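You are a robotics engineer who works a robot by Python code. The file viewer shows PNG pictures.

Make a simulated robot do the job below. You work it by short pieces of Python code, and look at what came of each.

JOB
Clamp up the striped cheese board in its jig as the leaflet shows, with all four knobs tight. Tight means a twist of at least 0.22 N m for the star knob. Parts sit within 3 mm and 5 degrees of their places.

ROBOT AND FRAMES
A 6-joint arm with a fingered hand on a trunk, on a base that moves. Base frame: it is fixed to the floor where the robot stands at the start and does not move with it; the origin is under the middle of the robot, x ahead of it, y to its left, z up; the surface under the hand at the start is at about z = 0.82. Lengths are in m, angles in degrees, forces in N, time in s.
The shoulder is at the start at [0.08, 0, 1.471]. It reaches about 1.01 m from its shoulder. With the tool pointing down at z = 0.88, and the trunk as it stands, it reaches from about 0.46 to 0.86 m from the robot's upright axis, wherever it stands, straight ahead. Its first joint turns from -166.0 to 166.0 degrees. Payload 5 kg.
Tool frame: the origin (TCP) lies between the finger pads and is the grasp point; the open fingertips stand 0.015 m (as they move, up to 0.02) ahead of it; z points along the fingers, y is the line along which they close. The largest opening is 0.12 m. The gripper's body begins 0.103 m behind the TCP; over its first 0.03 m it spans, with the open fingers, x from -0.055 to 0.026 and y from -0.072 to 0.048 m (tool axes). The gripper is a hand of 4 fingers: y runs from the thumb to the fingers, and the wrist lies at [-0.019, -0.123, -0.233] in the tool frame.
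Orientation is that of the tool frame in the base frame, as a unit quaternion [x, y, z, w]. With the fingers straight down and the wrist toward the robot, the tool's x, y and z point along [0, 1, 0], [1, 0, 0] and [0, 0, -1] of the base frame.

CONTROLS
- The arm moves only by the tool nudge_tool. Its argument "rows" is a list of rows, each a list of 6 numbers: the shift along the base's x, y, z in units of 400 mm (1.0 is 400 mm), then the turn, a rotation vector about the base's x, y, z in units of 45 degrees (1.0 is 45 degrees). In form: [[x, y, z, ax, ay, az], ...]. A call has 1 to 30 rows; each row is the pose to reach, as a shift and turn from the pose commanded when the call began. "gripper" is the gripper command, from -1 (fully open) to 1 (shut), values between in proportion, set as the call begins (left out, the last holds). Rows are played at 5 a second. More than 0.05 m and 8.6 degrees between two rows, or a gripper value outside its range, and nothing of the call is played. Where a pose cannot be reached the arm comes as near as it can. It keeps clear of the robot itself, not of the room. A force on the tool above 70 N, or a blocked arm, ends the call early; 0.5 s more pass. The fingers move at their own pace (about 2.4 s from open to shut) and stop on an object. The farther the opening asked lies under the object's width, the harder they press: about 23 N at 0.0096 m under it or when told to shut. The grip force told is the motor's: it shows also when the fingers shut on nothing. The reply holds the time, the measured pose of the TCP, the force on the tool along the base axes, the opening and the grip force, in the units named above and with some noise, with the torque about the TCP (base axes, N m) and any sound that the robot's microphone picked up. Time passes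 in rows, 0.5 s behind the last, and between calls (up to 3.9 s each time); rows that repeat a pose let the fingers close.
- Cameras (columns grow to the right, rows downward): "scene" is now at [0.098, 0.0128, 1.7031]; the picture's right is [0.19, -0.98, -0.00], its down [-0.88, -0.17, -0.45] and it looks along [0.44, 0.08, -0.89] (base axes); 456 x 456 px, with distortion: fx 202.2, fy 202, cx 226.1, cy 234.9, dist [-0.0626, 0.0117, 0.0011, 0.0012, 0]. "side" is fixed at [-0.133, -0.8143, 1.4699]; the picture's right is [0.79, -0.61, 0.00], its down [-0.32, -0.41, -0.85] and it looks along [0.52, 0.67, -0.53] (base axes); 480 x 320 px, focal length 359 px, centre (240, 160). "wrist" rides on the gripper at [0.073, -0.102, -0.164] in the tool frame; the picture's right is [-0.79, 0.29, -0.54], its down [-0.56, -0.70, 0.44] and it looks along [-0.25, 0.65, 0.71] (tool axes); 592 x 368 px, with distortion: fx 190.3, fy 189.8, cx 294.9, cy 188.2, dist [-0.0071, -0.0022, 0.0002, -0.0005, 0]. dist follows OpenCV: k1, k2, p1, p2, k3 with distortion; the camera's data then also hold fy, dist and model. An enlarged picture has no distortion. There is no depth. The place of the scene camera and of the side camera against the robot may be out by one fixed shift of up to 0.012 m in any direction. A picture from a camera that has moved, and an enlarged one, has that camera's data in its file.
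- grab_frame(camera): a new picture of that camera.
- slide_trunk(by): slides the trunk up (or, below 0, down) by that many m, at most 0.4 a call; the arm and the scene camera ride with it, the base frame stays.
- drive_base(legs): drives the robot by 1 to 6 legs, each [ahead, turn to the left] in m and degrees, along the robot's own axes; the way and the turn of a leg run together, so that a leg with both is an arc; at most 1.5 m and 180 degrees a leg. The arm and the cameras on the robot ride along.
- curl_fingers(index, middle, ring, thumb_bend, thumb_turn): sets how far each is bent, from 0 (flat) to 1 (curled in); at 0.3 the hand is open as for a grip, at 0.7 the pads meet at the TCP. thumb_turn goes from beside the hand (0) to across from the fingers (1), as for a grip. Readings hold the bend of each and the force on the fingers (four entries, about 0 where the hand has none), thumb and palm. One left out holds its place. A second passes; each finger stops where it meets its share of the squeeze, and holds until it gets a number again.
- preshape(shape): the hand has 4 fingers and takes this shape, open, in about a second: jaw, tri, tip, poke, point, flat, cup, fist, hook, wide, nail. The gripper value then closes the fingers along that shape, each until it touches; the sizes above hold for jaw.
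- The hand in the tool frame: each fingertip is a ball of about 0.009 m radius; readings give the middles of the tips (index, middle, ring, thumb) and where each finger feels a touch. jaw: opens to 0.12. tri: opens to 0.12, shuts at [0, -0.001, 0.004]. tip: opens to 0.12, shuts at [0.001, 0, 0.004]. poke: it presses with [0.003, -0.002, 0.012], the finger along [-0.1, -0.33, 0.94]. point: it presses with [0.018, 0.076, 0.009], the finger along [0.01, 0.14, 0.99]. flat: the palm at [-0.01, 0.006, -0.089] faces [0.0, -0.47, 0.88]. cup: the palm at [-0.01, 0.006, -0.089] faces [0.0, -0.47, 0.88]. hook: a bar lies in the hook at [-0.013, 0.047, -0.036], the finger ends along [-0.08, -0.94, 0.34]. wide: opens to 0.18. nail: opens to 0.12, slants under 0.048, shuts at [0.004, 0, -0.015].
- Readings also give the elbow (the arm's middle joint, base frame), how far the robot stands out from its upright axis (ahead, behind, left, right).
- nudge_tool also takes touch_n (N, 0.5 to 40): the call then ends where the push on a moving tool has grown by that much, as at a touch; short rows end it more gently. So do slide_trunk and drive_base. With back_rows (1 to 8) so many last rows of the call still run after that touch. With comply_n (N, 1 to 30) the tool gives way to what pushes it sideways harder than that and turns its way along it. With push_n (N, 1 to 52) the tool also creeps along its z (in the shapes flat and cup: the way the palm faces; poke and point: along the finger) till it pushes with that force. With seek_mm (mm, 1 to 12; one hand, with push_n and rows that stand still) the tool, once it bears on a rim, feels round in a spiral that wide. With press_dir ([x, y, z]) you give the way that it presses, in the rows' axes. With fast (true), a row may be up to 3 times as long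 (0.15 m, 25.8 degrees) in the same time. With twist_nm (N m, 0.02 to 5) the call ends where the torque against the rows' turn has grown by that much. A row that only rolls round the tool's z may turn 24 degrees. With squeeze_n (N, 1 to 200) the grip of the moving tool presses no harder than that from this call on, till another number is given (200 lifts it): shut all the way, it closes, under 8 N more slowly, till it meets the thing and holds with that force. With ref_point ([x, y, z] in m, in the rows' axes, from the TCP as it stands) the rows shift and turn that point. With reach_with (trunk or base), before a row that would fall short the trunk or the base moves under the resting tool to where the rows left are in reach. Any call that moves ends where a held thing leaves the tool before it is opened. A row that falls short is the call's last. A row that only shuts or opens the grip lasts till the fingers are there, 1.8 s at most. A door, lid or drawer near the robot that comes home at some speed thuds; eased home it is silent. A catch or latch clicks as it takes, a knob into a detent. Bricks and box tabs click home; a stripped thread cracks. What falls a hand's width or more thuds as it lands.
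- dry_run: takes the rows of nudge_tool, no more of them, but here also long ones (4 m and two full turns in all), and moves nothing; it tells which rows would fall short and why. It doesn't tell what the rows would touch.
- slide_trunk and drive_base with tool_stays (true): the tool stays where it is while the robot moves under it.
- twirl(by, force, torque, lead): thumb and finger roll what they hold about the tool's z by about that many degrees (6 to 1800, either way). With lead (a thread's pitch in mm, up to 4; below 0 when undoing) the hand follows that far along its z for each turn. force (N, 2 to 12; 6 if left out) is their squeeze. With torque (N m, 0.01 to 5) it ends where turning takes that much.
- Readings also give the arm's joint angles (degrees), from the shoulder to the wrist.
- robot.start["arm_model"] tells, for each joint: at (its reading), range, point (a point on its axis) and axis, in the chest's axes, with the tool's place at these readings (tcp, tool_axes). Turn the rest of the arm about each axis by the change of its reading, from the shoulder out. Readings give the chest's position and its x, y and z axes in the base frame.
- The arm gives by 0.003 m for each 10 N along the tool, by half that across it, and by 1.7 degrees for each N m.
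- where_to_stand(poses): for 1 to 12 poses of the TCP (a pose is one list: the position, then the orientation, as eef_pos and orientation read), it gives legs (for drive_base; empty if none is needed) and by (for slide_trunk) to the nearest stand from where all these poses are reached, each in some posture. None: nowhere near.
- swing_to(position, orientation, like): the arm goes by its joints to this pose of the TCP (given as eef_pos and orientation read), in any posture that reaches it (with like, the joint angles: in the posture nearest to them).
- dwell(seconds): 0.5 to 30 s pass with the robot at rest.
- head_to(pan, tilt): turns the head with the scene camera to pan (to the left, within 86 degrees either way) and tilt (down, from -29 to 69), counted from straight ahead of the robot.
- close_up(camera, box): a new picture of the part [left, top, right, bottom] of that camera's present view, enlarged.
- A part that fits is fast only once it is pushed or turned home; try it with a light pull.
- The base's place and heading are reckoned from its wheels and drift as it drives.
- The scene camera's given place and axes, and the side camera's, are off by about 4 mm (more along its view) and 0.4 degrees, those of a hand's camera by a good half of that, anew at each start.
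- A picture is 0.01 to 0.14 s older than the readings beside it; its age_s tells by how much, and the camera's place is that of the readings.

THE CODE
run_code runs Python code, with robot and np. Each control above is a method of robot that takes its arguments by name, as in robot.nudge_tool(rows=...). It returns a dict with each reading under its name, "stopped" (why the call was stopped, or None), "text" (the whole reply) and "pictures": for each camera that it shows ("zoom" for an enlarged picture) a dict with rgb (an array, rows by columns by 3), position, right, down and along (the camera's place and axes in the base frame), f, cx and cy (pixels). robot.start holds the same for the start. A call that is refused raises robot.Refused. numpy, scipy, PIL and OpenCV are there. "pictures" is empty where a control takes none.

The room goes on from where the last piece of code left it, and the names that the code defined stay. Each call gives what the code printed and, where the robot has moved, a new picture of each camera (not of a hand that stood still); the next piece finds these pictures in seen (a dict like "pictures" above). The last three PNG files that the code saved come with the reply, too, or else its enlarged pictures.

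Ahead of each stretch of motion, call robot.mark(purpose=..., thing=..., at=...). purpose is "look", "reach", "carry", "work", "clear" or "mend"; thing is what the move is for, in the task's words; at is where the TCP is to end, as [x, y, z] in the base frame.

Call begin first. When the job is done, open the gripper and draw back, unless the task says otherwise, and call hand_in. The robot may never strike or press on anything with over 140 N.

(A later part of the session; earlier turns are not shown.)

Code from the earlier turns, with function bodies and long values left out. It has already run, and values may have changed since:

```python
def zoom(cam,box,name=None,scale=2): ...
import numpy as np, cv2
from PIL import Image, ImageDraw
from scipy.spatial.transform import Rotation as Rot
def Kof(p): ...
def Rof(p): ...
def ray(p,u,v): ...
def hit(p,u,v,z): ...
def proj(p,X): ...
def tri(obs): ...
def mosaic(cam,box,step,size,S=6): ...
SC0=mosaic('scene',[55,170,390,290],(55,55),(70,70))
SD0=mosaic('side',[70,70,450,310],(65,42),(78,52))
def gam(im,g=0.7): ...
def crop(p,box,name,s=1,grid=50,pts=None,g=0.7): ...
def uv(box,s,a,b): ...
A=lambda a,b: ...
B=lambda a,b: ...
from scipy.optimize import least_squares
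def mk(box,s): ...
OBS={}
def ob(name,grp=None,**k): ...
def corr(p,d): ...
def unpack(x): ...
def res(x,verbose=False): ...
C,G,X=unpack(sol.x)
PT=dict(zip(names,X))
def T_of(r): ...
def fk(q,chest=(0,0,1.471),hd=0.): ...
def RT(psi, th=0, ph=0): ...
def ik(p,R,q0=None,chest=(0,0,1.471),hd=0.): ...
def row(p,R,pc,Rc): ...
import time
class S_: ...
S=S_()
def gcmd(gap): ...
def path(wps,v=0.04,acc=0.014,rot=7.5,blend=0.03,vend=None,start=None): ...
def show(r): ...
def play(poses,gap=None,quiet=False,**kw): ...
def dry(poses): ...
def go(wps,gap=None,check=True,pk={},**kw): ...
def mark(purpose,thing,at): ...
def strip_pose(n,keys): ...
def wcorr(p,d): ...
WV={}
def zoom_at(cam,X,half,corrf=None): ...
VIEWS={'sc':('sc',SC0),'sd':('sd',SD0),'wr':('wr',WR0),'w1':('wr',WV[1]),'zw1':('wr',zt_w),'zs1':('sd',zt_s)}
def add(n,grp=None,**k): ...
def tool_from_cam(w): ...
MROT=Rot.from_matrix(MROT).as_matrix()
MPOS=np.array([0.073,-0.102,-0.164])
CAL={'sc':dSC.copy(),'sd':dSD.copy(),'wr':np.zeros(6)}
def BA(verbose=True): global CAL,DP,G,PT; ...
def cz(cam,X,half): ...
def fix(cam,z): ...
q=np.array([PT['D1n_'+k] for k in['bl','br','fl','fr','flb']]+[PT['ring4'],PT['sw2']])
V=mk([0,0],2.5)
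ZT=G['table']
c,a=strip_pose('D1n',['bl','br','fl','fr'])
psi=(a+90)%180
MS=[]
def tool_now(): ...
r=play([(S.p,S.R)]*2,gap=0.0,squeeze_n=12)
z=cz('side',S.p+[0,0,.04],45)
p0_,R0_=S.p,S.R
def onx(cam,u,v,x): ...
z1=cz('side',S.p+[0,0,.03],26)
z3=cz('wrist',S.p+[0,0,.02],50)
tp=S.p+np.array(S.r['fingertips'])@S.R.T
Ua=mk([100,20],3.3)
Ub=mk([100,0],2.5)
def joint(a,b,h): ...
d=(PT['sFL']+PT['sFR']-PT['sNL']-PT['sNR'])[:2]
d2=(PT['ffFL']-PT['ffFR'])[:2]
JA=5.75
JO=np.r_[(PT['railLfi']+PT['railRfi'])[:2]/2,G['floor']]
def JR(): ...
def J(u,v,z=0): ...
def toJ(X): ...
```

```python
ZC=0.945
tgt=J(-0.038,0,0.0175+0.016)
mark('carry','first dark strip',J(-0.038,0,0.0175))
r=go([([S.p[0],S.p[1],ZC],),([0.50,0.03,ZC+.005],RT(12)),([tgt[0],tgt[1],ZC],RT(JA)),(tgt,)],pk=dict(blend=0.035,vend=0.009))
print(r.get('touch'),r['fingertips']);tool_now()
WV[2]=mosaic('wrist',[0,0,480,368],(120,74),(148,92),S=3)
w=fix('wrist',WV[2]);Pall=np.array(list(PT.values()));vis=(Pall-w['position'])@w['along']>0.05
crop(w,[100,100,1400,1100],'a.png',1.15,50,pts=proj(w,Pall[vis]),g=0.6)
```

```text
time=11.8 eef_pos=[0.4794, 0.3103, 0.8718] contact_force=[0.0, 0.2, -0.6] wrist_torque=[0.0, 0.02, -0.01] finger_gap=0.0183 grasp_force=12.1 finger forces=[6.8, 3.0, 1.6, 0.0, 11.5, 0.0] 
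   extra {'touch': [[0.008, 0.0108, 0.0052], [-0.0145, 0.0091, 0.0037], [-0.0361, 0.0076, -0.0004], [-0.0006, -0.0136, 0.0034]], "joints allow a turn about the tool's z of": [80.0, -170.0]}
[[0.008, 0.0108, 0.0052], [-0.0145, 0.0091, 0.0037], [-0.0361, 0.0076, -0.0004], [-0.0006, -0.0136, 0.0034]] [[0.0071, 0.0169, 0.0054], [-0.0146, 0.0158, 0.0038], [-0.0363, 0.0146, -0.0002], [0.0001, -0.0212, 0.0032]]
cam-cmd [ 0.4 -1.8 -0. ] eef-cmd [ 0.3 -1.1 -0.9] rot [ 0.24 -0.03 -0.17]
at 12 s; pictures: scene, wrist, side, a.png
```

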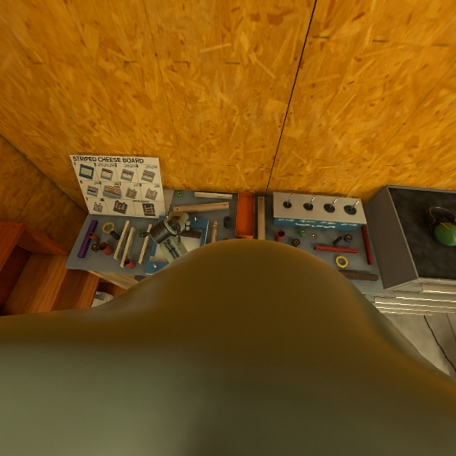

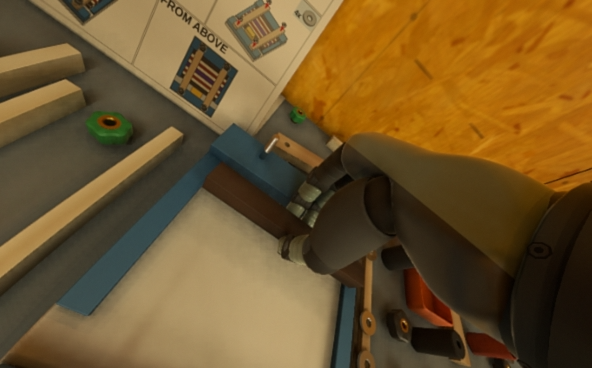

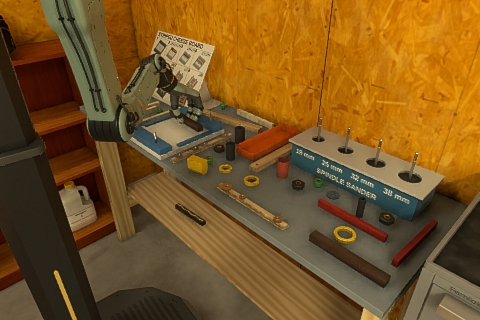

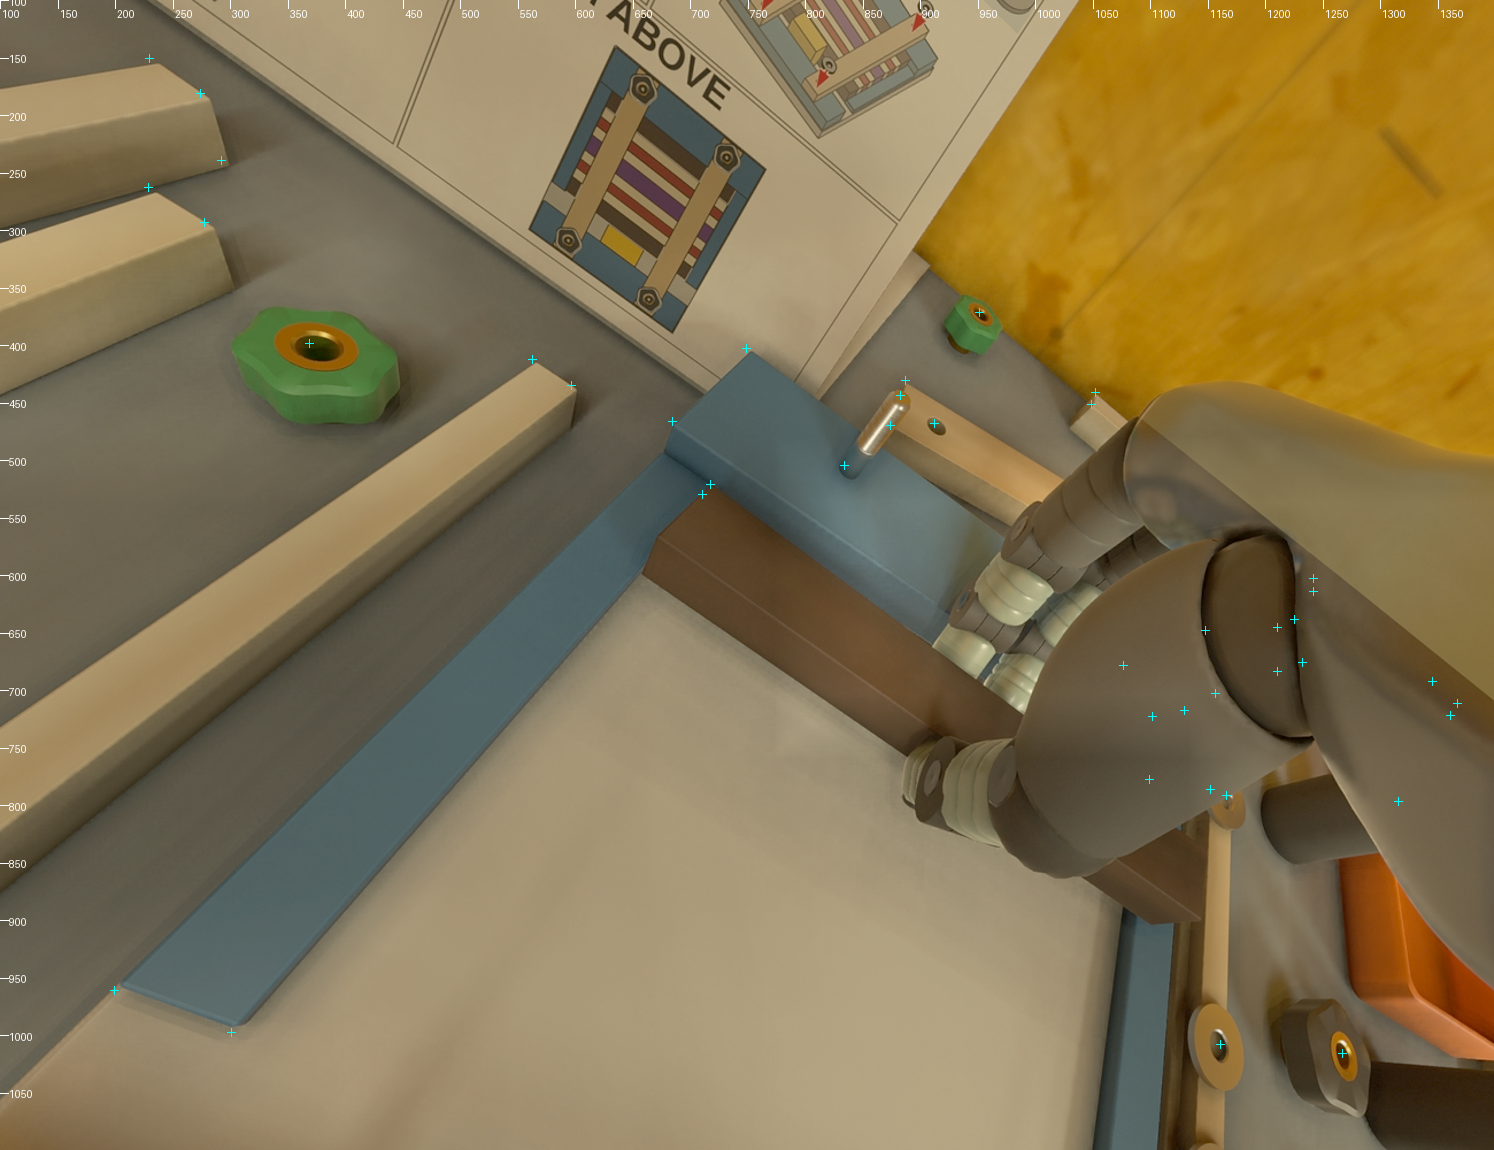

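```python
from scipy.ndimage import map_coordinates,gaussian_filter
def hand_caps(p,R,r):
    t=np.array(r['fingertips']);caps=[]
    for i in range(3):
        x=t[i,0];dip=t[i]+[0,.013,-.018];pip=np.array([x,max(t[i,1]*.5+.037,.04),-.045]);mcp=np.array([x,.035,-.097])
        caps+=[(t[i],dip,.013),(dip,pip,.015),(pip,mcp,.017)]
    ip=t[3]+[0,-.013,-.025];m=np.array([.003,min(t[3,1]*.3-.04,-.045),-.062]);c=np.array([.003,-.048,-.116])
    caps+=[(t[3],ip,.014),(ip,m,.016),(m,c,.022),(np.array([-.015,.025,-.11]),np.array([-.019,-.06,-.15]),.047)]
    return [(p+R@a,p+R@b,rr) for a,b,rr in caps]
def arm_caps(r):
    pts=fk(np.radians(r['joint angles']),r['chest position'])[2]
    return [(pts[1],pts[2],.075),(pts[2],pts[4],.075),(pts[4],pts[5],.06)]
def seg_dist(o,X,a,b):
    ts=np.linspace(0,1,12)[:,None];Q=a+ts*(b-a)
    D=X-o;L=np.linalg.norm(D,axis=1);U=D/L[:,None]
    s=np.clip((Q-o)@U.T,0,L[None]);d=np.linalg.norm((Q-o)[:,None]-s[...,None]*U[None],axis=2)
    return d.min(0)
def box_hit(o,X,Bx):
    c,R,h=Bx;ol=(o-c)@R;D=(X-c)@R-ol;h=np.array(h)-0.0004
    with np.errstate(all='ignore'):
        t1=(-h-ol)/D;t2=(h-ol)/D
    tn=np.minimum(t1,t2).max(1);tf=np.maximum(t1,t2).min(1)
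    return (tn<tf)&(tn<1)&(tf>0)
EDG=[]
for ax in range(3):
    o1,o2=[i for i in range(3) if i!=ax]
    for s1 in(-1,1):
        for s2 in(-1,1):
            a=np.zeros(3);a[o1]=s1;a[o2]=s2;b=a.copy();a[ax]=-1;b[ax]=1;EDG.append((a,b,ax))
def bpt(Bx,l): return Bx[0]+(l*np.array(Bx[2]))@Bx[1].T
def find_edges(cam,boxes,use,caps,srch,step=0.004,thr=1.2,sig=1.2):
    if 'sm' not in cam: cam['sm']=gaussian_filter(gam(cam['rgb']).astype(np.float32),(sig,sig,0))
    im=cam['sm'];H,W=im.shape[:2];o=np.array(cam['position']);out=[]
    for bi,sel in use.items():
        Bx=boxes[bi]
        for a,b,ax in EDG:
            mid=(a+b)/2
            if not sel(mid):continue
            L=2*Bx[2][ax];n=max(int(L/step),6);m=min(0.0015/L,.2)
            l=a+np.linspace(m,1-m,n)[:,None]*(b-a);X=bpt(Bx,l)
            ok=(X-o)@cam['along']>0.03
            for Bo in boxes.values(): ok&=~box_hit(o,X,Bo)
            for ca,cb,rr in caps: ok&=seg_dist(o,X,ca,cb)>rr
            if not ok.any():continue
            l=l[ok];X=X[ok];P=proj(cam,X);T=proj(cam,X+Bx[1][:,ax]*.001)-P;T/=np.linalg.norm(T,axis=1)[:,None];N=T[:,::-1]*[1,-1]
            for li,Xi,p,t,nn in zip(l,X,P,T,N):
                k=int(max(3,srch*cam['f']/((Xi-o)@cam['along'])))
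                if not(k+4<p[0]<W-k-4 and k+4<p[1]<H-k-4):continue
                s=np.arange(-k-1,k+1.01,.5);Q=p+s[:,None,None]*nn+np.arange(-2,3)[None,:,None]*t
                pr=np.stack([map_coordinates(im[...,c],[Q[...,1],Q[...,0]],order=1).mean(1) for c in range(3)],1)
                g=np.linalg.norm(pr[2:]-pr[:-2],axis=1);ss=s[1:-1]
                pk=[i for i in range(1,len(g)-1) if g[i]>=g[i-1] and g[i]>g[i+1] and g[i]>thr]
                if not pk:continue
                i=max(pk,key=lambda i:g[i]*np.exp(-.5*(ss[i]/k)**2*1.5))
                d=ss[i]+.25*(g[i-1]-g[i+1])/(g[i-1]-2*g[i]+g[i+1])
                out.append((bi,li,p+d*nn,nn,min(g[i]/5,1),(Xi-o)@cam['along']/cam['f']))
    return out
def eres(cam,boxes,E):
    if not E:return np.zeros(0)
    bi=np.array([e[0] for e in E]);l=np.array([e[1] for e in E]);X=np.zeros_like(l)
    for b in set(bi):X[bi==b]=bpt(boxes[b],l[bi==b])
    return ((proj(cam,X)-np.array([e[2] for e in E]))*np.array([e[3] for e in E])).sum(1)*np.array([e[4]*e[5] for e in E])/0.0002
def draw(cam,boxes,E,name,box=None,s=1.5,which=None):
    o=np.array(cam['position'])
    if box is None:
        P=np.array([e[2] for e in E]);box=[int(P[:,0].min()-20),int(P[:,1].min()-20),int(P[:,0].max()+20),int(P[:,1].max()+20)]
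        s=min(1100/(box[2]-box[0]),800/(box[3]-box[1]))
    im=Image.fromarray(gam(cam['rgb'],.6)).crop(box).resize((int((box[2]-box[0])*s),int((box[3]-box[1])*s)),Image.BICUBIC);d=ImageDraw.Draw(im)
    for k,Bx in boxes.items():
        if which and k not in which:continue
        for a,b,ax in EDG:
            X=bpt(Bx,a+np.linspace(0,1,max(int(Bx[2][ax]*2/.002),4))[:,None]*(b-a));ok=(X-o)@cam['along']>.03
            for Bo in boxes.values():ok&=~box_hit(o,X,Bo)
            for u,v in proj(cam,X[ok]) if ok.any() else []:
                x,y=(u-box[0]+.5)*s,(v-box[1]+.5)*s;d.ellipse([x-.8,y-.8,x+.8,y+.8],fill=(0,255,255))
    im.save(name)
JD=dict(u0=.001,u1=.0488,u2=-.1874,u3=-.235,hw=.120,vi=.101,ur=-.1565,hf=.0213,hr=.007)
def jig_boxes(D=None,O=None,A=None):
    D=D or JD;O=JO if O is None else O;R=Rot.from_euler('z',JA if A is None else A,degrees=True).as_matrix()
    def bx(u,v,z):return (O+R@np.array([np.mean(u),np.mean(v),np.mean(z)]),R,[abs(u[1]-u[0])/2,abs(v[1]-v[0])/2,abs(z[1]-z[0])/2])
    w=D['hw']
    return dict(ff=bx([D['u0'],D['u1']],[-w,w],[0,D['hf']]),nf=bx([D['u3'],D['u2']],[-w,w],[0,D['hf']]),rl=bx([D['ur'],D['u0']],[D['vi'],w],[0,D['hr']]),rr=bx([D['ur'],D['u0']],[-w,-D['vi']],[0,D['hr']]))
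ALL=lambda m:True;TOP=lambda m:m[2]>0
def sbox(x,w,L=.1995,h=.021): # x: u,v,z(bottom),yaw,pitch,roll in the jig frame
    R=JR()@Rot.from_euler('zxy',x[3:6]).as_matrix();return (J(x[0],x[1],x[2]+h/2),R,[w/2,L/2,h/2])
WV[2]=mosaic('wrist',[20,100,420,368],(100,60),(120,75),S=5)
cw=fix('wrist',WV[2]);cs=cz('side',J(-.09,0,.01),37)
caps=hand_caps(S.p,S.R,S.r);acaps=arm_caps(S.r)
keys=list(JD)
def unp(x):
    D=dict(zip(keys,x[:9]));B=jig_boxes(D,JO+x[9:12],JA+x[12]*100);B['s']=sbox(x[13:19],*x[19:22])
    return B,[corr(cw,x[22:28]),cs,SD_,SC_]
SD_=fix('side',SD0);SC_=fix('scene',SC0)
x0=np.r_[list(JD.values()),0,0,0,0,[-.04,0,.016,-.05,0,0],[.0235,.1995,.021],np.zeros(6)];x=x0.copy()
sg=np.r_[[.001]*9,.0003,.001,.001,.003,[.01,.01,.003,.1,.03,.03],[.001,.001,.001],[.002]*3,[.003]*3]
for srch in(.004,.002,.001,.0008):
    B,cams=unp(x);Bj={k:B[k] for k in B if k!='s'}
    use={k:ALL for k in B};usej={k:ALL for k in Bj}
    Es=[find_edges(cams[0],B,use,caps,srch),find_edges(cams[1],B,use,caps+acaps,srch),find_edges(cams[2],Bj,usej,[],srch),find_edges(cams[3],Bj,{k:ALL for k in('ff','rl')},[],srch)]
    def f(x):
        B,cams=unp(x);return np.concatenate([eres(c,B,E)*wt for c,E,wt in zip(cams,Es,(1,.5,.5,.4))]+[(x-x0)/sg*2])
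    s=least_squares(f,x,loss='cauchy',x_scale=.001,max_nfev=20);x=s.x
print(dict(zip(keys,(x[:9]*1000).round(2))),x[9:13]*1000);print('strip',x[13:16]*1000,np.degrees(x[16:19]),x[19:22]*1000,'cam',x[22:28]*1000,[len(E) for E in Es])
B,cams=unp(x);draw(cams[0],B,Es[0],'a.png');draw(cams[1],B,Es[1],'b.png')
```

```text
{'u0': np.float64(1.55), 'u1': np.float64(49.06), 'u2': np.float64(-187.38), 'u3': np.float64(-235.28), 'hw': np.float64(119.86), 'vi': np.float64(101.49), 'ur': np.float64(-156.28), 'hf': np.float64(22.12), 'hr': np.float64(7.55)} [ 0.0423  0.0964 -0.4527  0.8918]
strip [-39.2613  -0.9835  15.7571] [-3.4772  0.0242  1.9439] [ 23.4176 199.2308  21.3474] cam [-0.2913  1.7662  0.4912 -1.9032  0.6269  1.3673] [330, 633, 746, 361]
at 12 s; pictures: a.png, b.png
```

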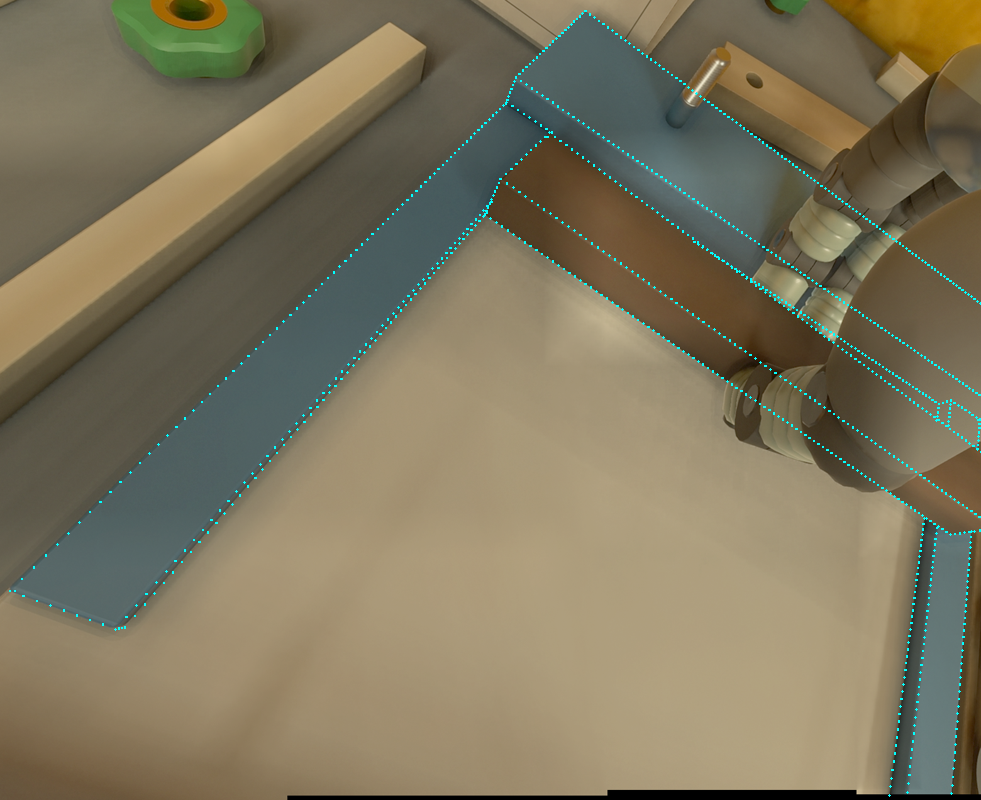

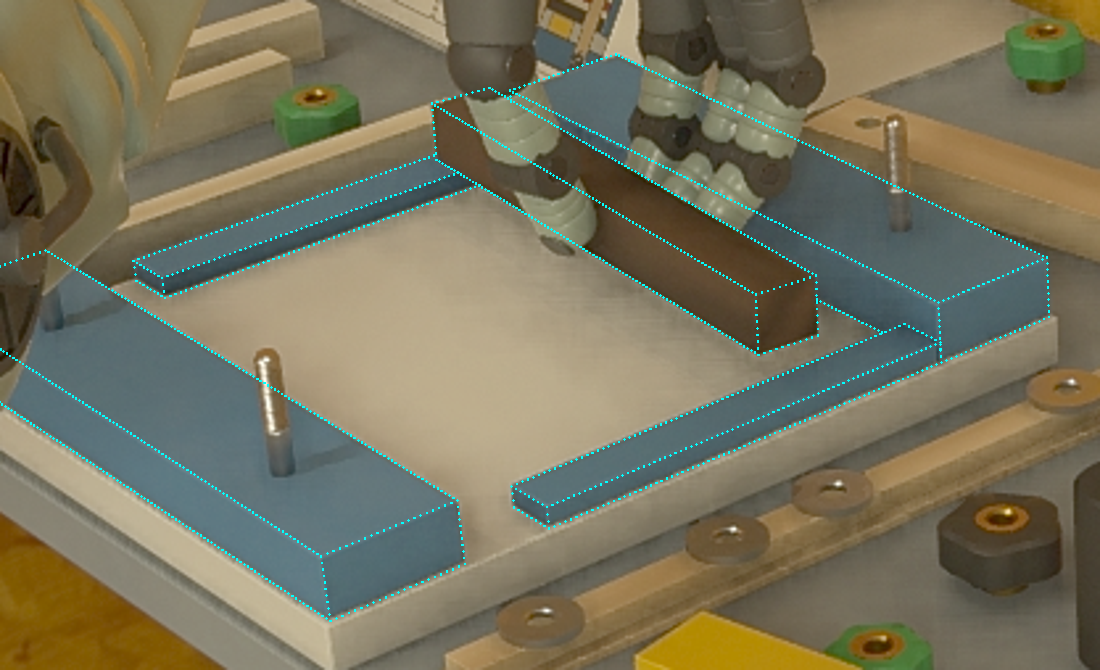

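```python
JD=dict(zip(keys,x[:9]));JO=JO+x[9:12];JA=JA+x[12]*100;print(JO,JA)
xs=x[13:19].copy();xs[:3]-=x[9:12];xs[3]-=np.radians(x[12]*100)
FK='fingertips at the last pose, as now bent (base frame)'
def cmd_pos(n=3):
    rng=np.random.default_rng(0);acc={0:[],1:[],2:[]}
    for i in range(n):
        for k,rv in enumerate(([0,0,0],[0,0,4],[4,0,0])):
            d=rng.uniform(-.0005,.0005,3)
            t=robot.dry_run(rows=[[float(a) for a in np.r_[d/.4,rv]]])[FK];acc[k].append(np.mean(t,0)-d)
    m={k:np.mean(v,0) for k,v in acc.items()}
    return np.array([(m[0][0]+m[1][0])/2,(m[0][1]+m[1][1])/2,(m[0][2]+m[2][2])/2])
t0=time.time();cp=cmd_pos();print(cp,S.p,time.time()-t0)
def hold_target(xs,w,u,v,z,h=.0215):
    # tool pose that puts the held box (fit xs) at u,v with its bottom at z, square to the jig
    c,R,_=sbox(xs,w,h=h);dR=JR()@R.T
    return J(u,v,z+h/2)+dR@(S.p-c),dR@S.R
p1,R1=hold_target(xs,.024,-.044,0,.012);p2,_=hold_target(xs,.024,-.044,0,-.0005)
print(p1,p2,np.degrees(Rot.from_matrix(R1@S.R.T).as_rotvec()))
ps=path([(p1,R1)],v=.01,acc=.003,rot=1.5)+path([(p2,R1)],v=.003,acc=.003,start=(p1,R1))
r=play(ps,touch_n=3);tool_now()
cs=cz('side',J(-.05,0,.01),27);crop(cs,[0,0,480,320],'a.png',2.2,0)
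```

```text
[0.5169 0.3153 0.8388] 5.839177703067481
[0.4792 0.3114 0.8726] [0.4791 0.3114 0.8727] 2.664416551589966
[0.474  0.312  0.8686] [0.474  0.312  0.8561] [ 0.2339 -1.9302  3.5665]
time=14.3 eef_pos=[0.4735, 0.3119, 0.8559] contact_force=[-0.7, 0.0, 1.1] wrist_torque=[-0.03, 0.0, 0.0] finger_gap=0.0183 grasp_force=12.4 finger forces=[6.8, 3.6, 1.8, 0.1, 11.9, 0.1] 
   extra {'touch': [[0.0081, 0.0107, 0.0048], [-0.0147, 0.0085, 0.0044], [-0.0358, 0.0078, 0.0002], [0.0002, -0.0142, 0.0034]], "joints allow a turn about the tool's z of": [90.0, -190.0]}
cam-cmd [-0.  -0.2  1.8] eef-cmd [-0.5 -0.1 -0.2] rot [ 0.36 -0.09 -0.03]
at 14 s; pictures: scene, wrist, side, a.png
```

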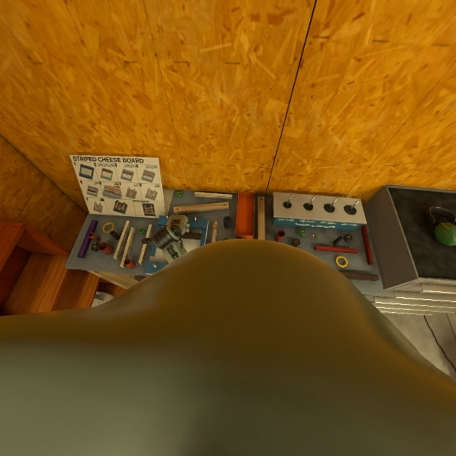

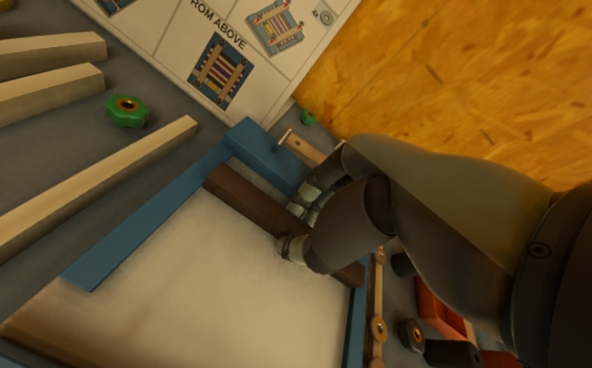

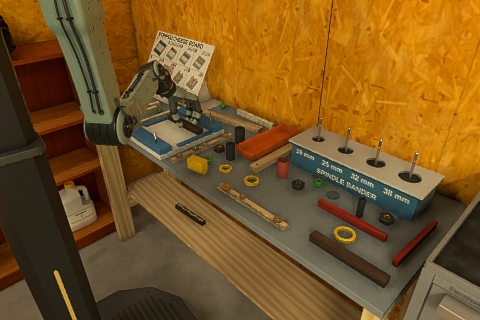

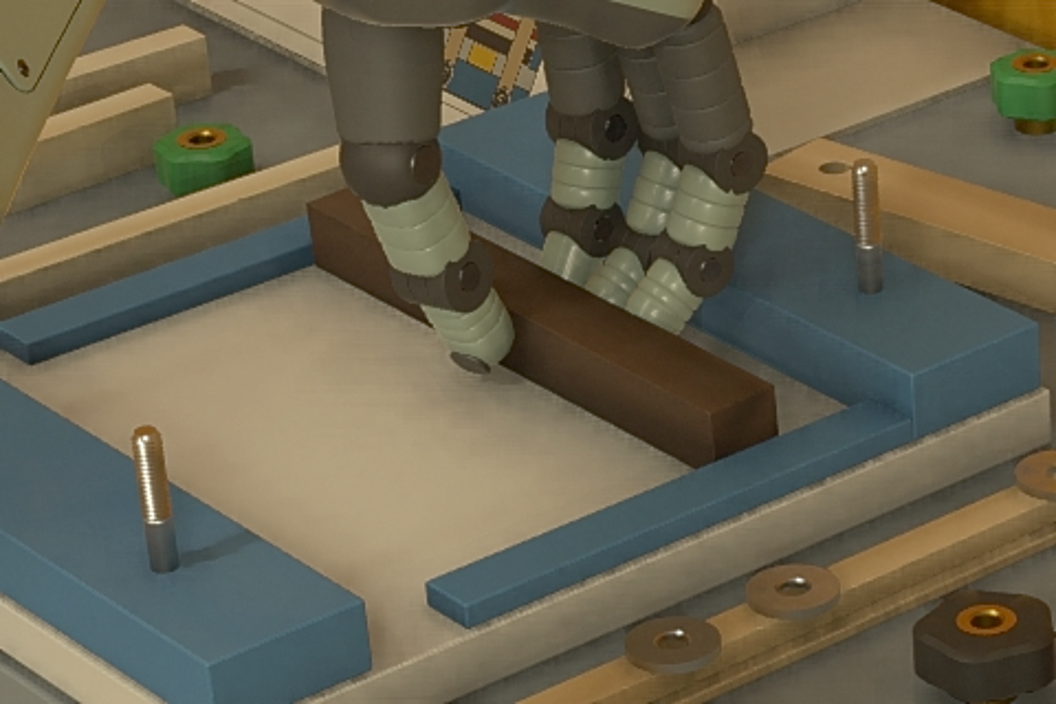

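```python
def thumb_pose(u,v,z,gap=.09,th=12,psi=None):
    R=RT(JA if psi is None else psi,th);return J(u,v,z)-R@np.array([0,-(gap/2+.0098),.004]),R
def release(gap,lift,dirn=(0,0,1)):
    return play([(S.p,S.R)]+path([(S.p+np.array(dirn)*lift,)],v=.015,acc=.008),gap=gap)
def slide_home(thing,u_near,u_end,over=.001,v=0.,z=.0135,th=12,gap=.09):
    a=thumb_pose(u_near-.015,v,.036,gap,th);b=thumb_pose(u_near-.015,v,z,gap,th);c=thumb_pose(u_end-.009+over,v,z,gap,th)
    mark('work',thing,c[0])
    p1=path([a],v=.012,acc=.005,rot=3)
    p2=path([b,c],v=.009,acc=.006,vend=.002,blend=.004,start=a)
    ps=p1+p2;t=dry(ps)
    if 'every row' not in t: raise RuntimeError(t)
    r=play(ps,gap=gap);print(len(p1),len(p2),r['fingertips'],'thumb',(toJ(S.p+S.R@r['fingertips'][3])*1000).round(1));return r
mark('work','first dark strip',thumb_pose(JD['u0']-.033,0,.0135)[0])
r=release(.030,.025)
r=slide_home('first dark strip',-.056,JD['u0']-.024)
cs=cz('side',J(-.05,0,.02),32);crop(cs,[0,0,480,320],'a.png',2.2,0)
cw=cz('wrist',J(-.015,.07,.02),50);crop(cw,[0,0,592,368],'b.png',1.6,0)
```

```text
time=16.3 eef_pos=[0.4741, 0.3138, 0.8809] contact_force=[0.2, 0.2, 0.1] wrist_torque=[0.0, 0.02, -0.03] finger_gap=0.0297 grasp_force=0.1 finger forces=[0.0, 0.1, 0.0, 0.0, 0.0, 0.0] 
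   extra {"joints allow a turn about the tool's z of": [80.0, -150.0]}
time=20.0 eef_pos=[0.5385, 0.3172, 0.8676] contact_force=[-1.8, -0.1, 0.3] wrist_torque=[0.01, 0.04, -0.01] finger_gap=0.0918 grasp_force=0.1 finger forces=[0.1, 0.0, 0.0, 0.0, 1.5, 0.0] 
   extra {'touch': [None, None, None, [0.0, -0.0479, 0.0055]], "joints allow a turn about the tool's z of": [130.0, -200.0]}
6 10 [[0.0078, 0.0537, 0.0058], [-0.0144, 0.0539, 0.0043], [-0.0355, 0.0543, 0.0011], [-0.0006, -0.0575, 0.0029]] thumb [-33.3  -0.6  14. ]
at 20 s; pictures: scene, wrist, side, a.png, b.png
```

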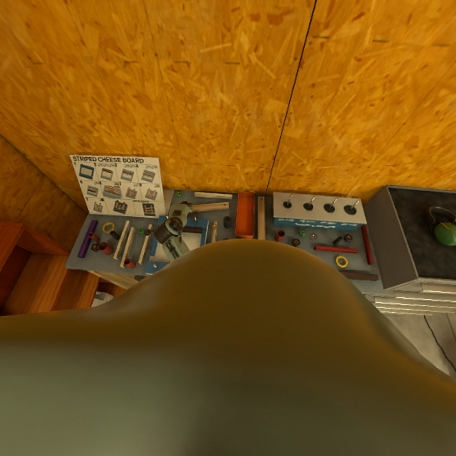

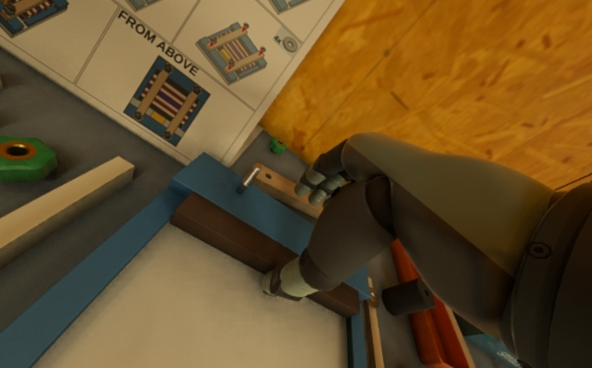

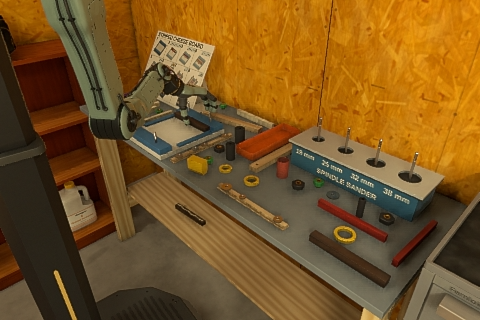

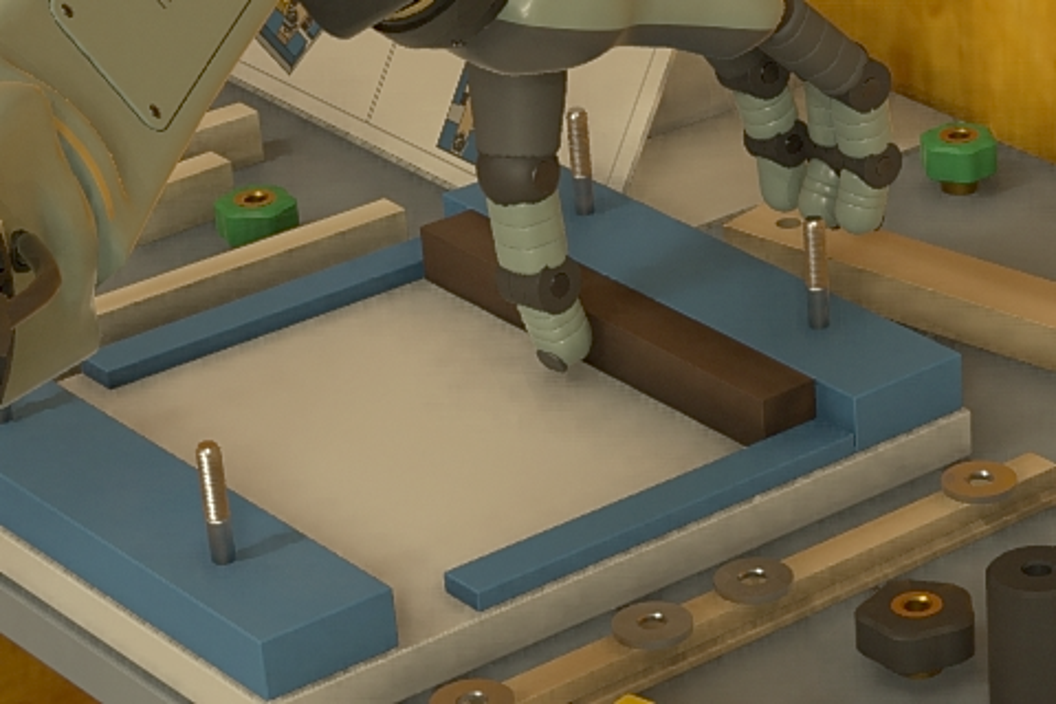

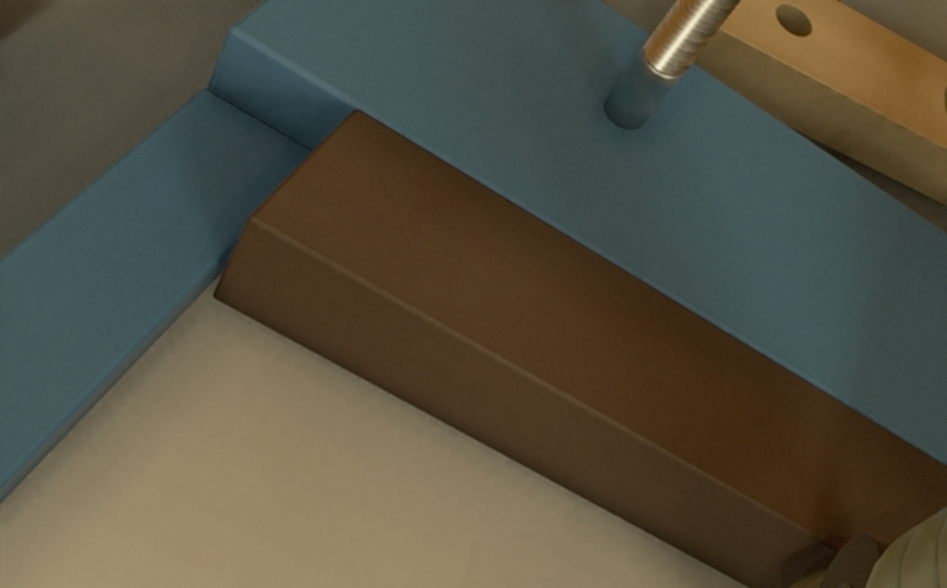

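```python
def wcmd(z):
    q=dict(z);R=S.R@MROT.T;q['position']=S.p+S.R@MPOS;q['right'],q['down'],q['along']=R.T
    return wcorr(q,CAL['wr'])
def wview(Xs,S_=5,margin=14):
    base=robot.grab_frame(camera='wrist')['pictures']['wrist'];P=proj(base,Xs)
    lo=np.clip(P.min(0)-margin,0,[592-120,368-75]).astype(int);hi=np.clip(P.max(0)+margin,lo+30,[592,368]).astype(int)
    hi=np.maximum(hi-[20,15],lo+1)
    return mosaic('wrist',[int(lo[0]),int(lo[1]),int(hi[0]),int(hi[1])],(100,60),(120,75),S=S_)
def corners(Bx): return bpt(Bx,np.array([[a,b,c] for a in(-1,1) for b in(-1,1) for c in(-1,1)]))
def tbox(x,dims): # on the table: x,y,psi (heading of the box's width axis)
    return (np.array([x[0],x[1],ZT+dims[2]/2]),Rot.from_euler('z',x[2]).as_matrix(),np.array(dims)/2)
def inl(cam,B,E):
    e=np.abs(eres(cam,B,E))/np.array([q[4] for q in E])*.2 if E else np.zeros(0)
    return int((e<.5).sum()),len(E)
def locate(c,psi,dims,name='a.png',srchs=(.005,.003,.0015,.001),extra={}):
    x=np.array([c[0],c[1],np.radians(psi)]);x0=x.copy()
    cw=wcmd(wview(corners(tbox(x,dims))));caps=hand_caps(S.p,S.R,S.r)
    for srch in srchs:
        B=dict(s=tbox(x,dims),**extra);E=find_edges(cw,B,{'s':TOP},caps,srch,step=.002)
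        x=least_squares(lambda x:np.r_[eres(cw,dict(s=tbox(x,dims)),E),(x-x0)/[.01,.01,.1]],x,loss='cauchy',x_scale=.001).x
    B=dict(s=tbox(x,dims));draw(cw,B,E,name)
    print('located',x[:2],round(np.degrees(x[2]),2),'shift mm',((x-x0)[:2]*1000).round(1),'inliers',inl(cw,B,E))
    return np.array([x[0],x[1],ZT]),np.degrees(x[2])
def ax(psi): return RT(psi)[:,0],RT(psi)[:,1]
def prior(n,near):
    ks=['bl','br','fl','fr'] if n+'_bl' in PT else ['fl','fr','nl','nr']
    c,a=strip_pose(n,ks);psi=a+90
    while psi-near>90:psi-=180
    while psi-near<-90:psi+=180
    return c,psi
PALE=(.0135,.1995,.0215);WIDE=(.0235,.1995,.0215)
c,psi=prior('M3',90);ex,ey=ax(psi);g=c+ex*.010+ey*.004;print(c,psi,g)
mark('reach','first pale strip',[g[0],g[1],ZT+.0185])
r=go([(S.p+JR()@[-.012,0,.02],),(S.p+JR()@[-.03,0,.07],RT(12,8)),([g[0],g[1],.935],RT(psi)),([g[0],g[1],ZT+.055],)],gap=.026,pk=dict(blend=.02))
tool_now();c,psi=locate(c,psi,PALE)
```

```text
[0.4069 0.4642 0.8424] 95.82731927533084 [0.3965 0.4672 0.8424]
time=23.8 eef_pos=[0.3974, 0.4671, 0.8753] contact_force=[-0.5, 0.1, 0.2] wrist_torque=[-0.02, 0.01, 0.0] finger_gap=0.0259 grasp_force=0.1 finger forces=[0.0, 0.1, 0.1, 0.0, 0.0, 0.0] 
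   extra {"joints allow a turn about the tool's z of": [180.0, -80.0]}
cam-cmd [-0.2  0.6 -1.2] eef-cmd [ 0.9 -0.1 -1.1] rot [0.1  0.25 0.08]
located [0.405  0.4639] 95.81 shift mm [-1.9 -0.3] inliers (95, 95)
at 24 s; pictures: scene, wrist, side, a.png
```

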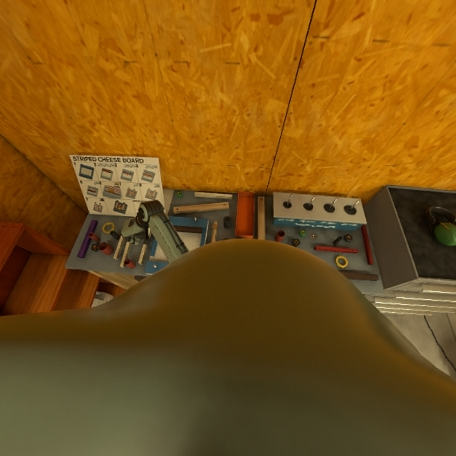

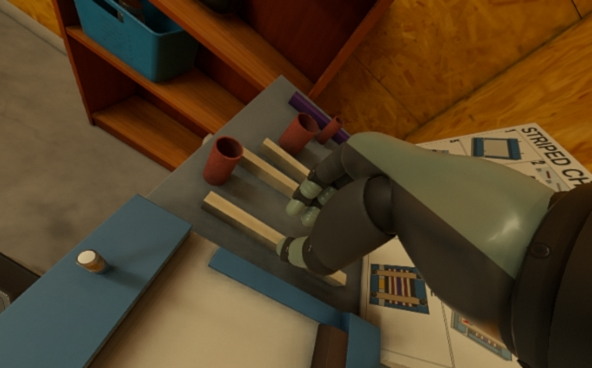

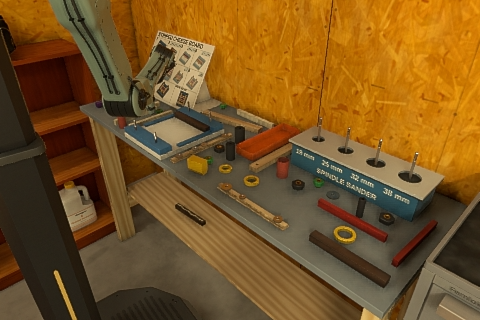

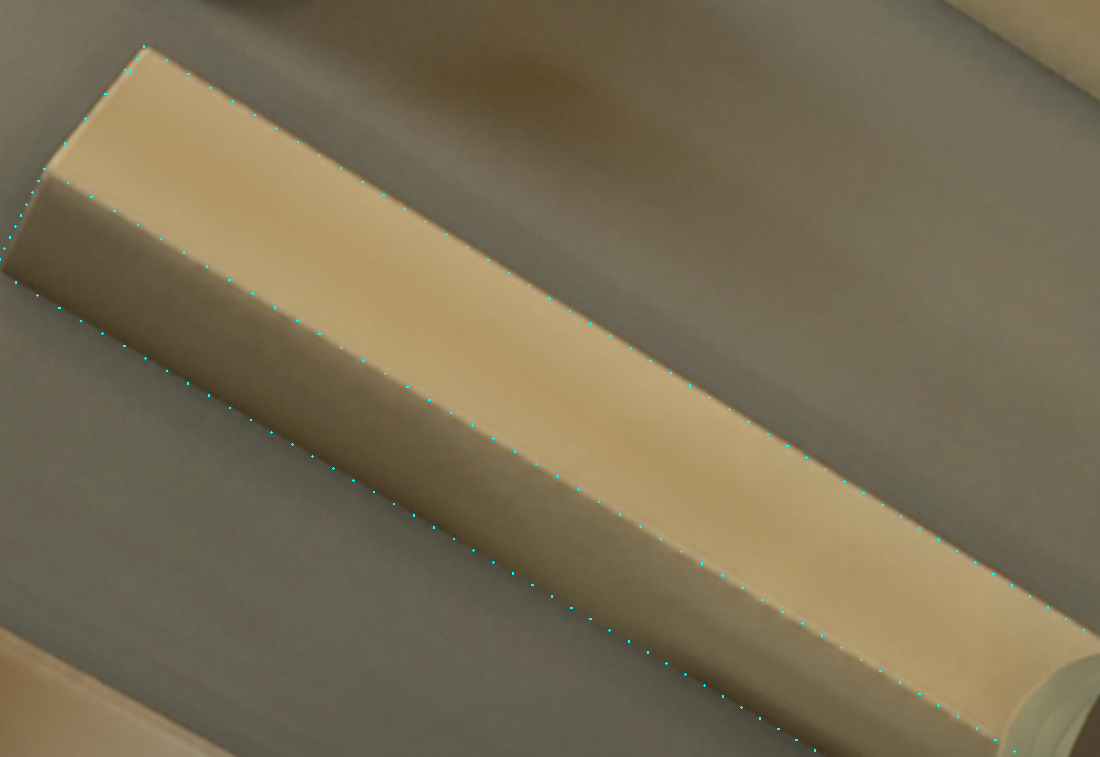

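```python
PLACED=[('D1',.024)]
def placed_boxes():
    u=JD['u0'];B={}
    for n,w in PLACED:
        B[n]=sbox([u-w/2,0,0,0,0,0],w-.0004,h=.0216);u-=w
    return B
def ufree(): return JD['u0']-sum(w for n,w in PLACED)
def grasp(g,R,thing,sq=12,z=.0185):
    mark('reach',thing,[g[0],g[1],ZT+z])
    r=go([([g[0],g[1],ZT+z],R)],pk=dict(v=.014,acc=.008,vend=.004))
    if r['stopped'] or np.linalg.norm(r['contact_force'])>2.5: raise RuntimeError('contact on the way down')
    return play([(S.p,S.R)],gap=0.,squeeze_n=sq)
def inhand_guess(c,psi,r,dims):
    # box pose in the tool frame, from its place on the bench and the touches
    Bx=tbox([c[0],c[1],np.radians(psi)],dims);cl=S.R.T@(Bx[0]-S.p);Rl=S.R.T@Bx[1]
    t=r.get('touch')
    if t and all(x is not None for x in t):
        t=np.array(t);k=np.polyfit(t[:3,0],t[:3,1],1);yaw=np.arctan(k[0])
        cl[1]=(k[1]+t[3,1])/2+k[0]*cl[0]
        cur=np.arctan(Rl[1,1]/Rl[0,1]);Rl=Rot.from_euler('z',yaw-cur).as_matrix()@Rl
    return cl,Rl
def tool_for(ih,Bc,BR):
    cl,Rl=ih;R=BR@Rl.T;return Bc-R@cl,R
def to_x(Bc,BR,h):
    q=toJ(Bc);return np.r_[q[0],q[1],q[2]-h/2,Rot.from_matrix(JR().T@BR).as_euler('zxy')]
def fit_held(ih,dims,name='a.png',others=None,srchs=(.005,.003,.0015,.001,.0008),side=True,jsel=None):
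    cl,Rl=ih;xs=to_x(S.p+S.R@cl,S.R@Rl,dims[2]);x=np.r_[xs,np.zeros(6)];x0=x.copy()
    sg=np.r_[.005,.005,.003,.05,.03,.04,[.0015]*3,[.003]*3]
    Bj=jig_boxes();Bj.update(placed_boxes() if others is None else others)
    B0=dict(Bj,s=sbox(xs,*dims))
    cw=wcmd(wview(np.r_[corners(B0['s']),[J(xs[0]-.06,.11,0),J(xs[0]-.06,-.11,0),J(.03,.12,.02)]]))
    cs=cz('side',B0['s'][0],27);caps=hand_caps(S.p,S.R,S.r);ac=arm_caps(S.r)
    for srch in srchs:
        B=dict(Bj,s=sbox(x[:6],*dims));c1=corr(cw,x[6:])
        Ej=find_edges(c1,B,{k:ALL for k in(jsel or('ff','nf','rl','rr'))},caps,min(srch,.002),step=.004)
        Ew=find_edges(c1,B,{'s':ALL},caps,srch,step=.002);Es=find_edges(cs,B,{'s':ALL},caps+ac,srch,step=.003) if side else []
        def f(x):
            B=dict(Bj,s=sbox(x[:6],*dims));c1=corr(cw,x[6:])
            return np.r_[eres(c1,B,Ej),eres(c1,B,Ew),.5*eres(cs,B,Es),(x-x0)/sg*2]
        x=least_squares(f,x,loss='cauchy',x_scale=.001,max_nfev=20).x
    B=dict(Bj,s=sbox(x[:6],*dims));c1=corr(cw,x[6:])
    draw(c1,B,Ew,'t1.png',which=['s','rl','rr']);ims=[Image.open('t1.png')]
    if Es: draw(cs,B,Es,'t2.png',which=['s','rl','rr']);ims.append(Image.open('t2.png'))
    ims=[i.resize((int(i.width*520/i.height),520)) for i in ims]
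    o=Image.new('RGB',(sum(i.width for i in ims),520));k=0
    for i in ims:o.paste(i,(k,0));k+=i.width
    o.save(name)
    import os
    for t in('t1.png','t2.png'):
        if os.path.exists(t):os.remove(t)
    print('held u,v,z',(x[:3]*1000).round(1),'yaw,pitch,roll',np.degrees(x[3:6]).round(2),'cam',(x[6:]*1000).round(1),'inl',inl(c1,B,Ej),inl(c1,B,Ew),inl(cs,B,Es))
    Bs=B['s'];return (S.R.T@(Bs[0]-S.p),S.R.T@Bs[1]),x[:6]
def carry_strip(ih,dims,u,thing,via=[],zh=.016,lift=ZC):
    p,R=tool_for(ih,J(u,0,zh+dims[2]/2),JR())
    if R[0,1]<0:
        ih=(ih[0],ih[1]@np.diag([-1,-1,1.]));p,R=tool_for(ih,J(u,0,zh+dims[2]/2),JR())
    mark('carry',thing,p-[0,0,zh])
    r=go([([S.p[0],S.p[1],lift],)]+via+[([p[0],p[1],lift],R),(p,)],pk=dict(blend=.03,vend=.009))
    return ih,r
ex,ey=ax(psi);g=c+ex*.010+ey*.004
r=grasp(g,RT(psi),'first pale strip')
ih=inhand_guess(c,psi,r,PALE);print(ih)
u=ufree()-.031-.007
ih,r=carry_strip(ih,PALE,u,'first pale strip')
ih,xs=fit_held(ih,PALE)
```

```text
time=25.0 eef_pos=[0.3941, 0.4668, 0.8409] contact_force=[-0.8, -0.1, 0.5] wrist_torque=[0.01, 0.01, 0.03] finger_gap=0.0259 grasp_force=0.1 finger forces=[0.1, 0.0, 0.0, 0.0, 0.0, 0.0] 
   extra {"joints allow a turn about the tool's z of": [170.0, -70.0]}
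time=26.4 eef_pos=[0.394, 0.467, 0.8404] contact_force=[0.2, 0.2, 0.6] wrist_torque=[0.01, -0.03, 0.06] finger_gap=0.0109 grasp_force=12.4 finger forces=[6.4, 2.6, 1.5, 0.0, 10.5, 0.0] 
   extra {'mean force': [-0.04, 0.05, 0.13], 'touch': [[0.0076, 0.0075, 0.0053], [-0.0141, 0.0062, 0.004], [-0.0344, 0.0055, 0.0006], [-0.0012, -0.0069, 0.0022]], "joints allow a turn about the tool's z of": [170.0, -70.0]}
(array([-0.01  , -0.0004,  0.0077]), array([[-0.0477,  0.9989,  0.    ],
       [ 0.9989,  0.0477,  0.    ],
       [ 0.    ,  0.    , -1.    ]]))
time=30.6 eef_pos=[0.4569, 0.3192, 0.8737] contact_force=[0.0, 0.1, -0.3] wrist_torque=[0.02, -0.03, 0.03] finger_gap=0.0094 grasp_force=12.1 finger forces=[6.7, 2.4, 1.5, 0.1, 10.7, 0.1] 
   extra {'touch': [[0.0071, 0.0069, 0.0046], [-0.0138, 0.0053, 0.0041], [-0.0366, 0.0054, 0.0002], [0.0003, -0.0064, 0.0042]], "joints allow a turn about the tool's z of": [80.0, -160.0]}
held u,v,z [-58.4   0.6  16.1] yaw,pitch,roll [-0.67 -0.26  1.83] cam [ 1.8  0.7  1.2 -0.8  1.6 -2.4] inl (186, 216) (135, 135) (123, 132)
at 31 s; pictures: scene, wrist, side, a.png
```

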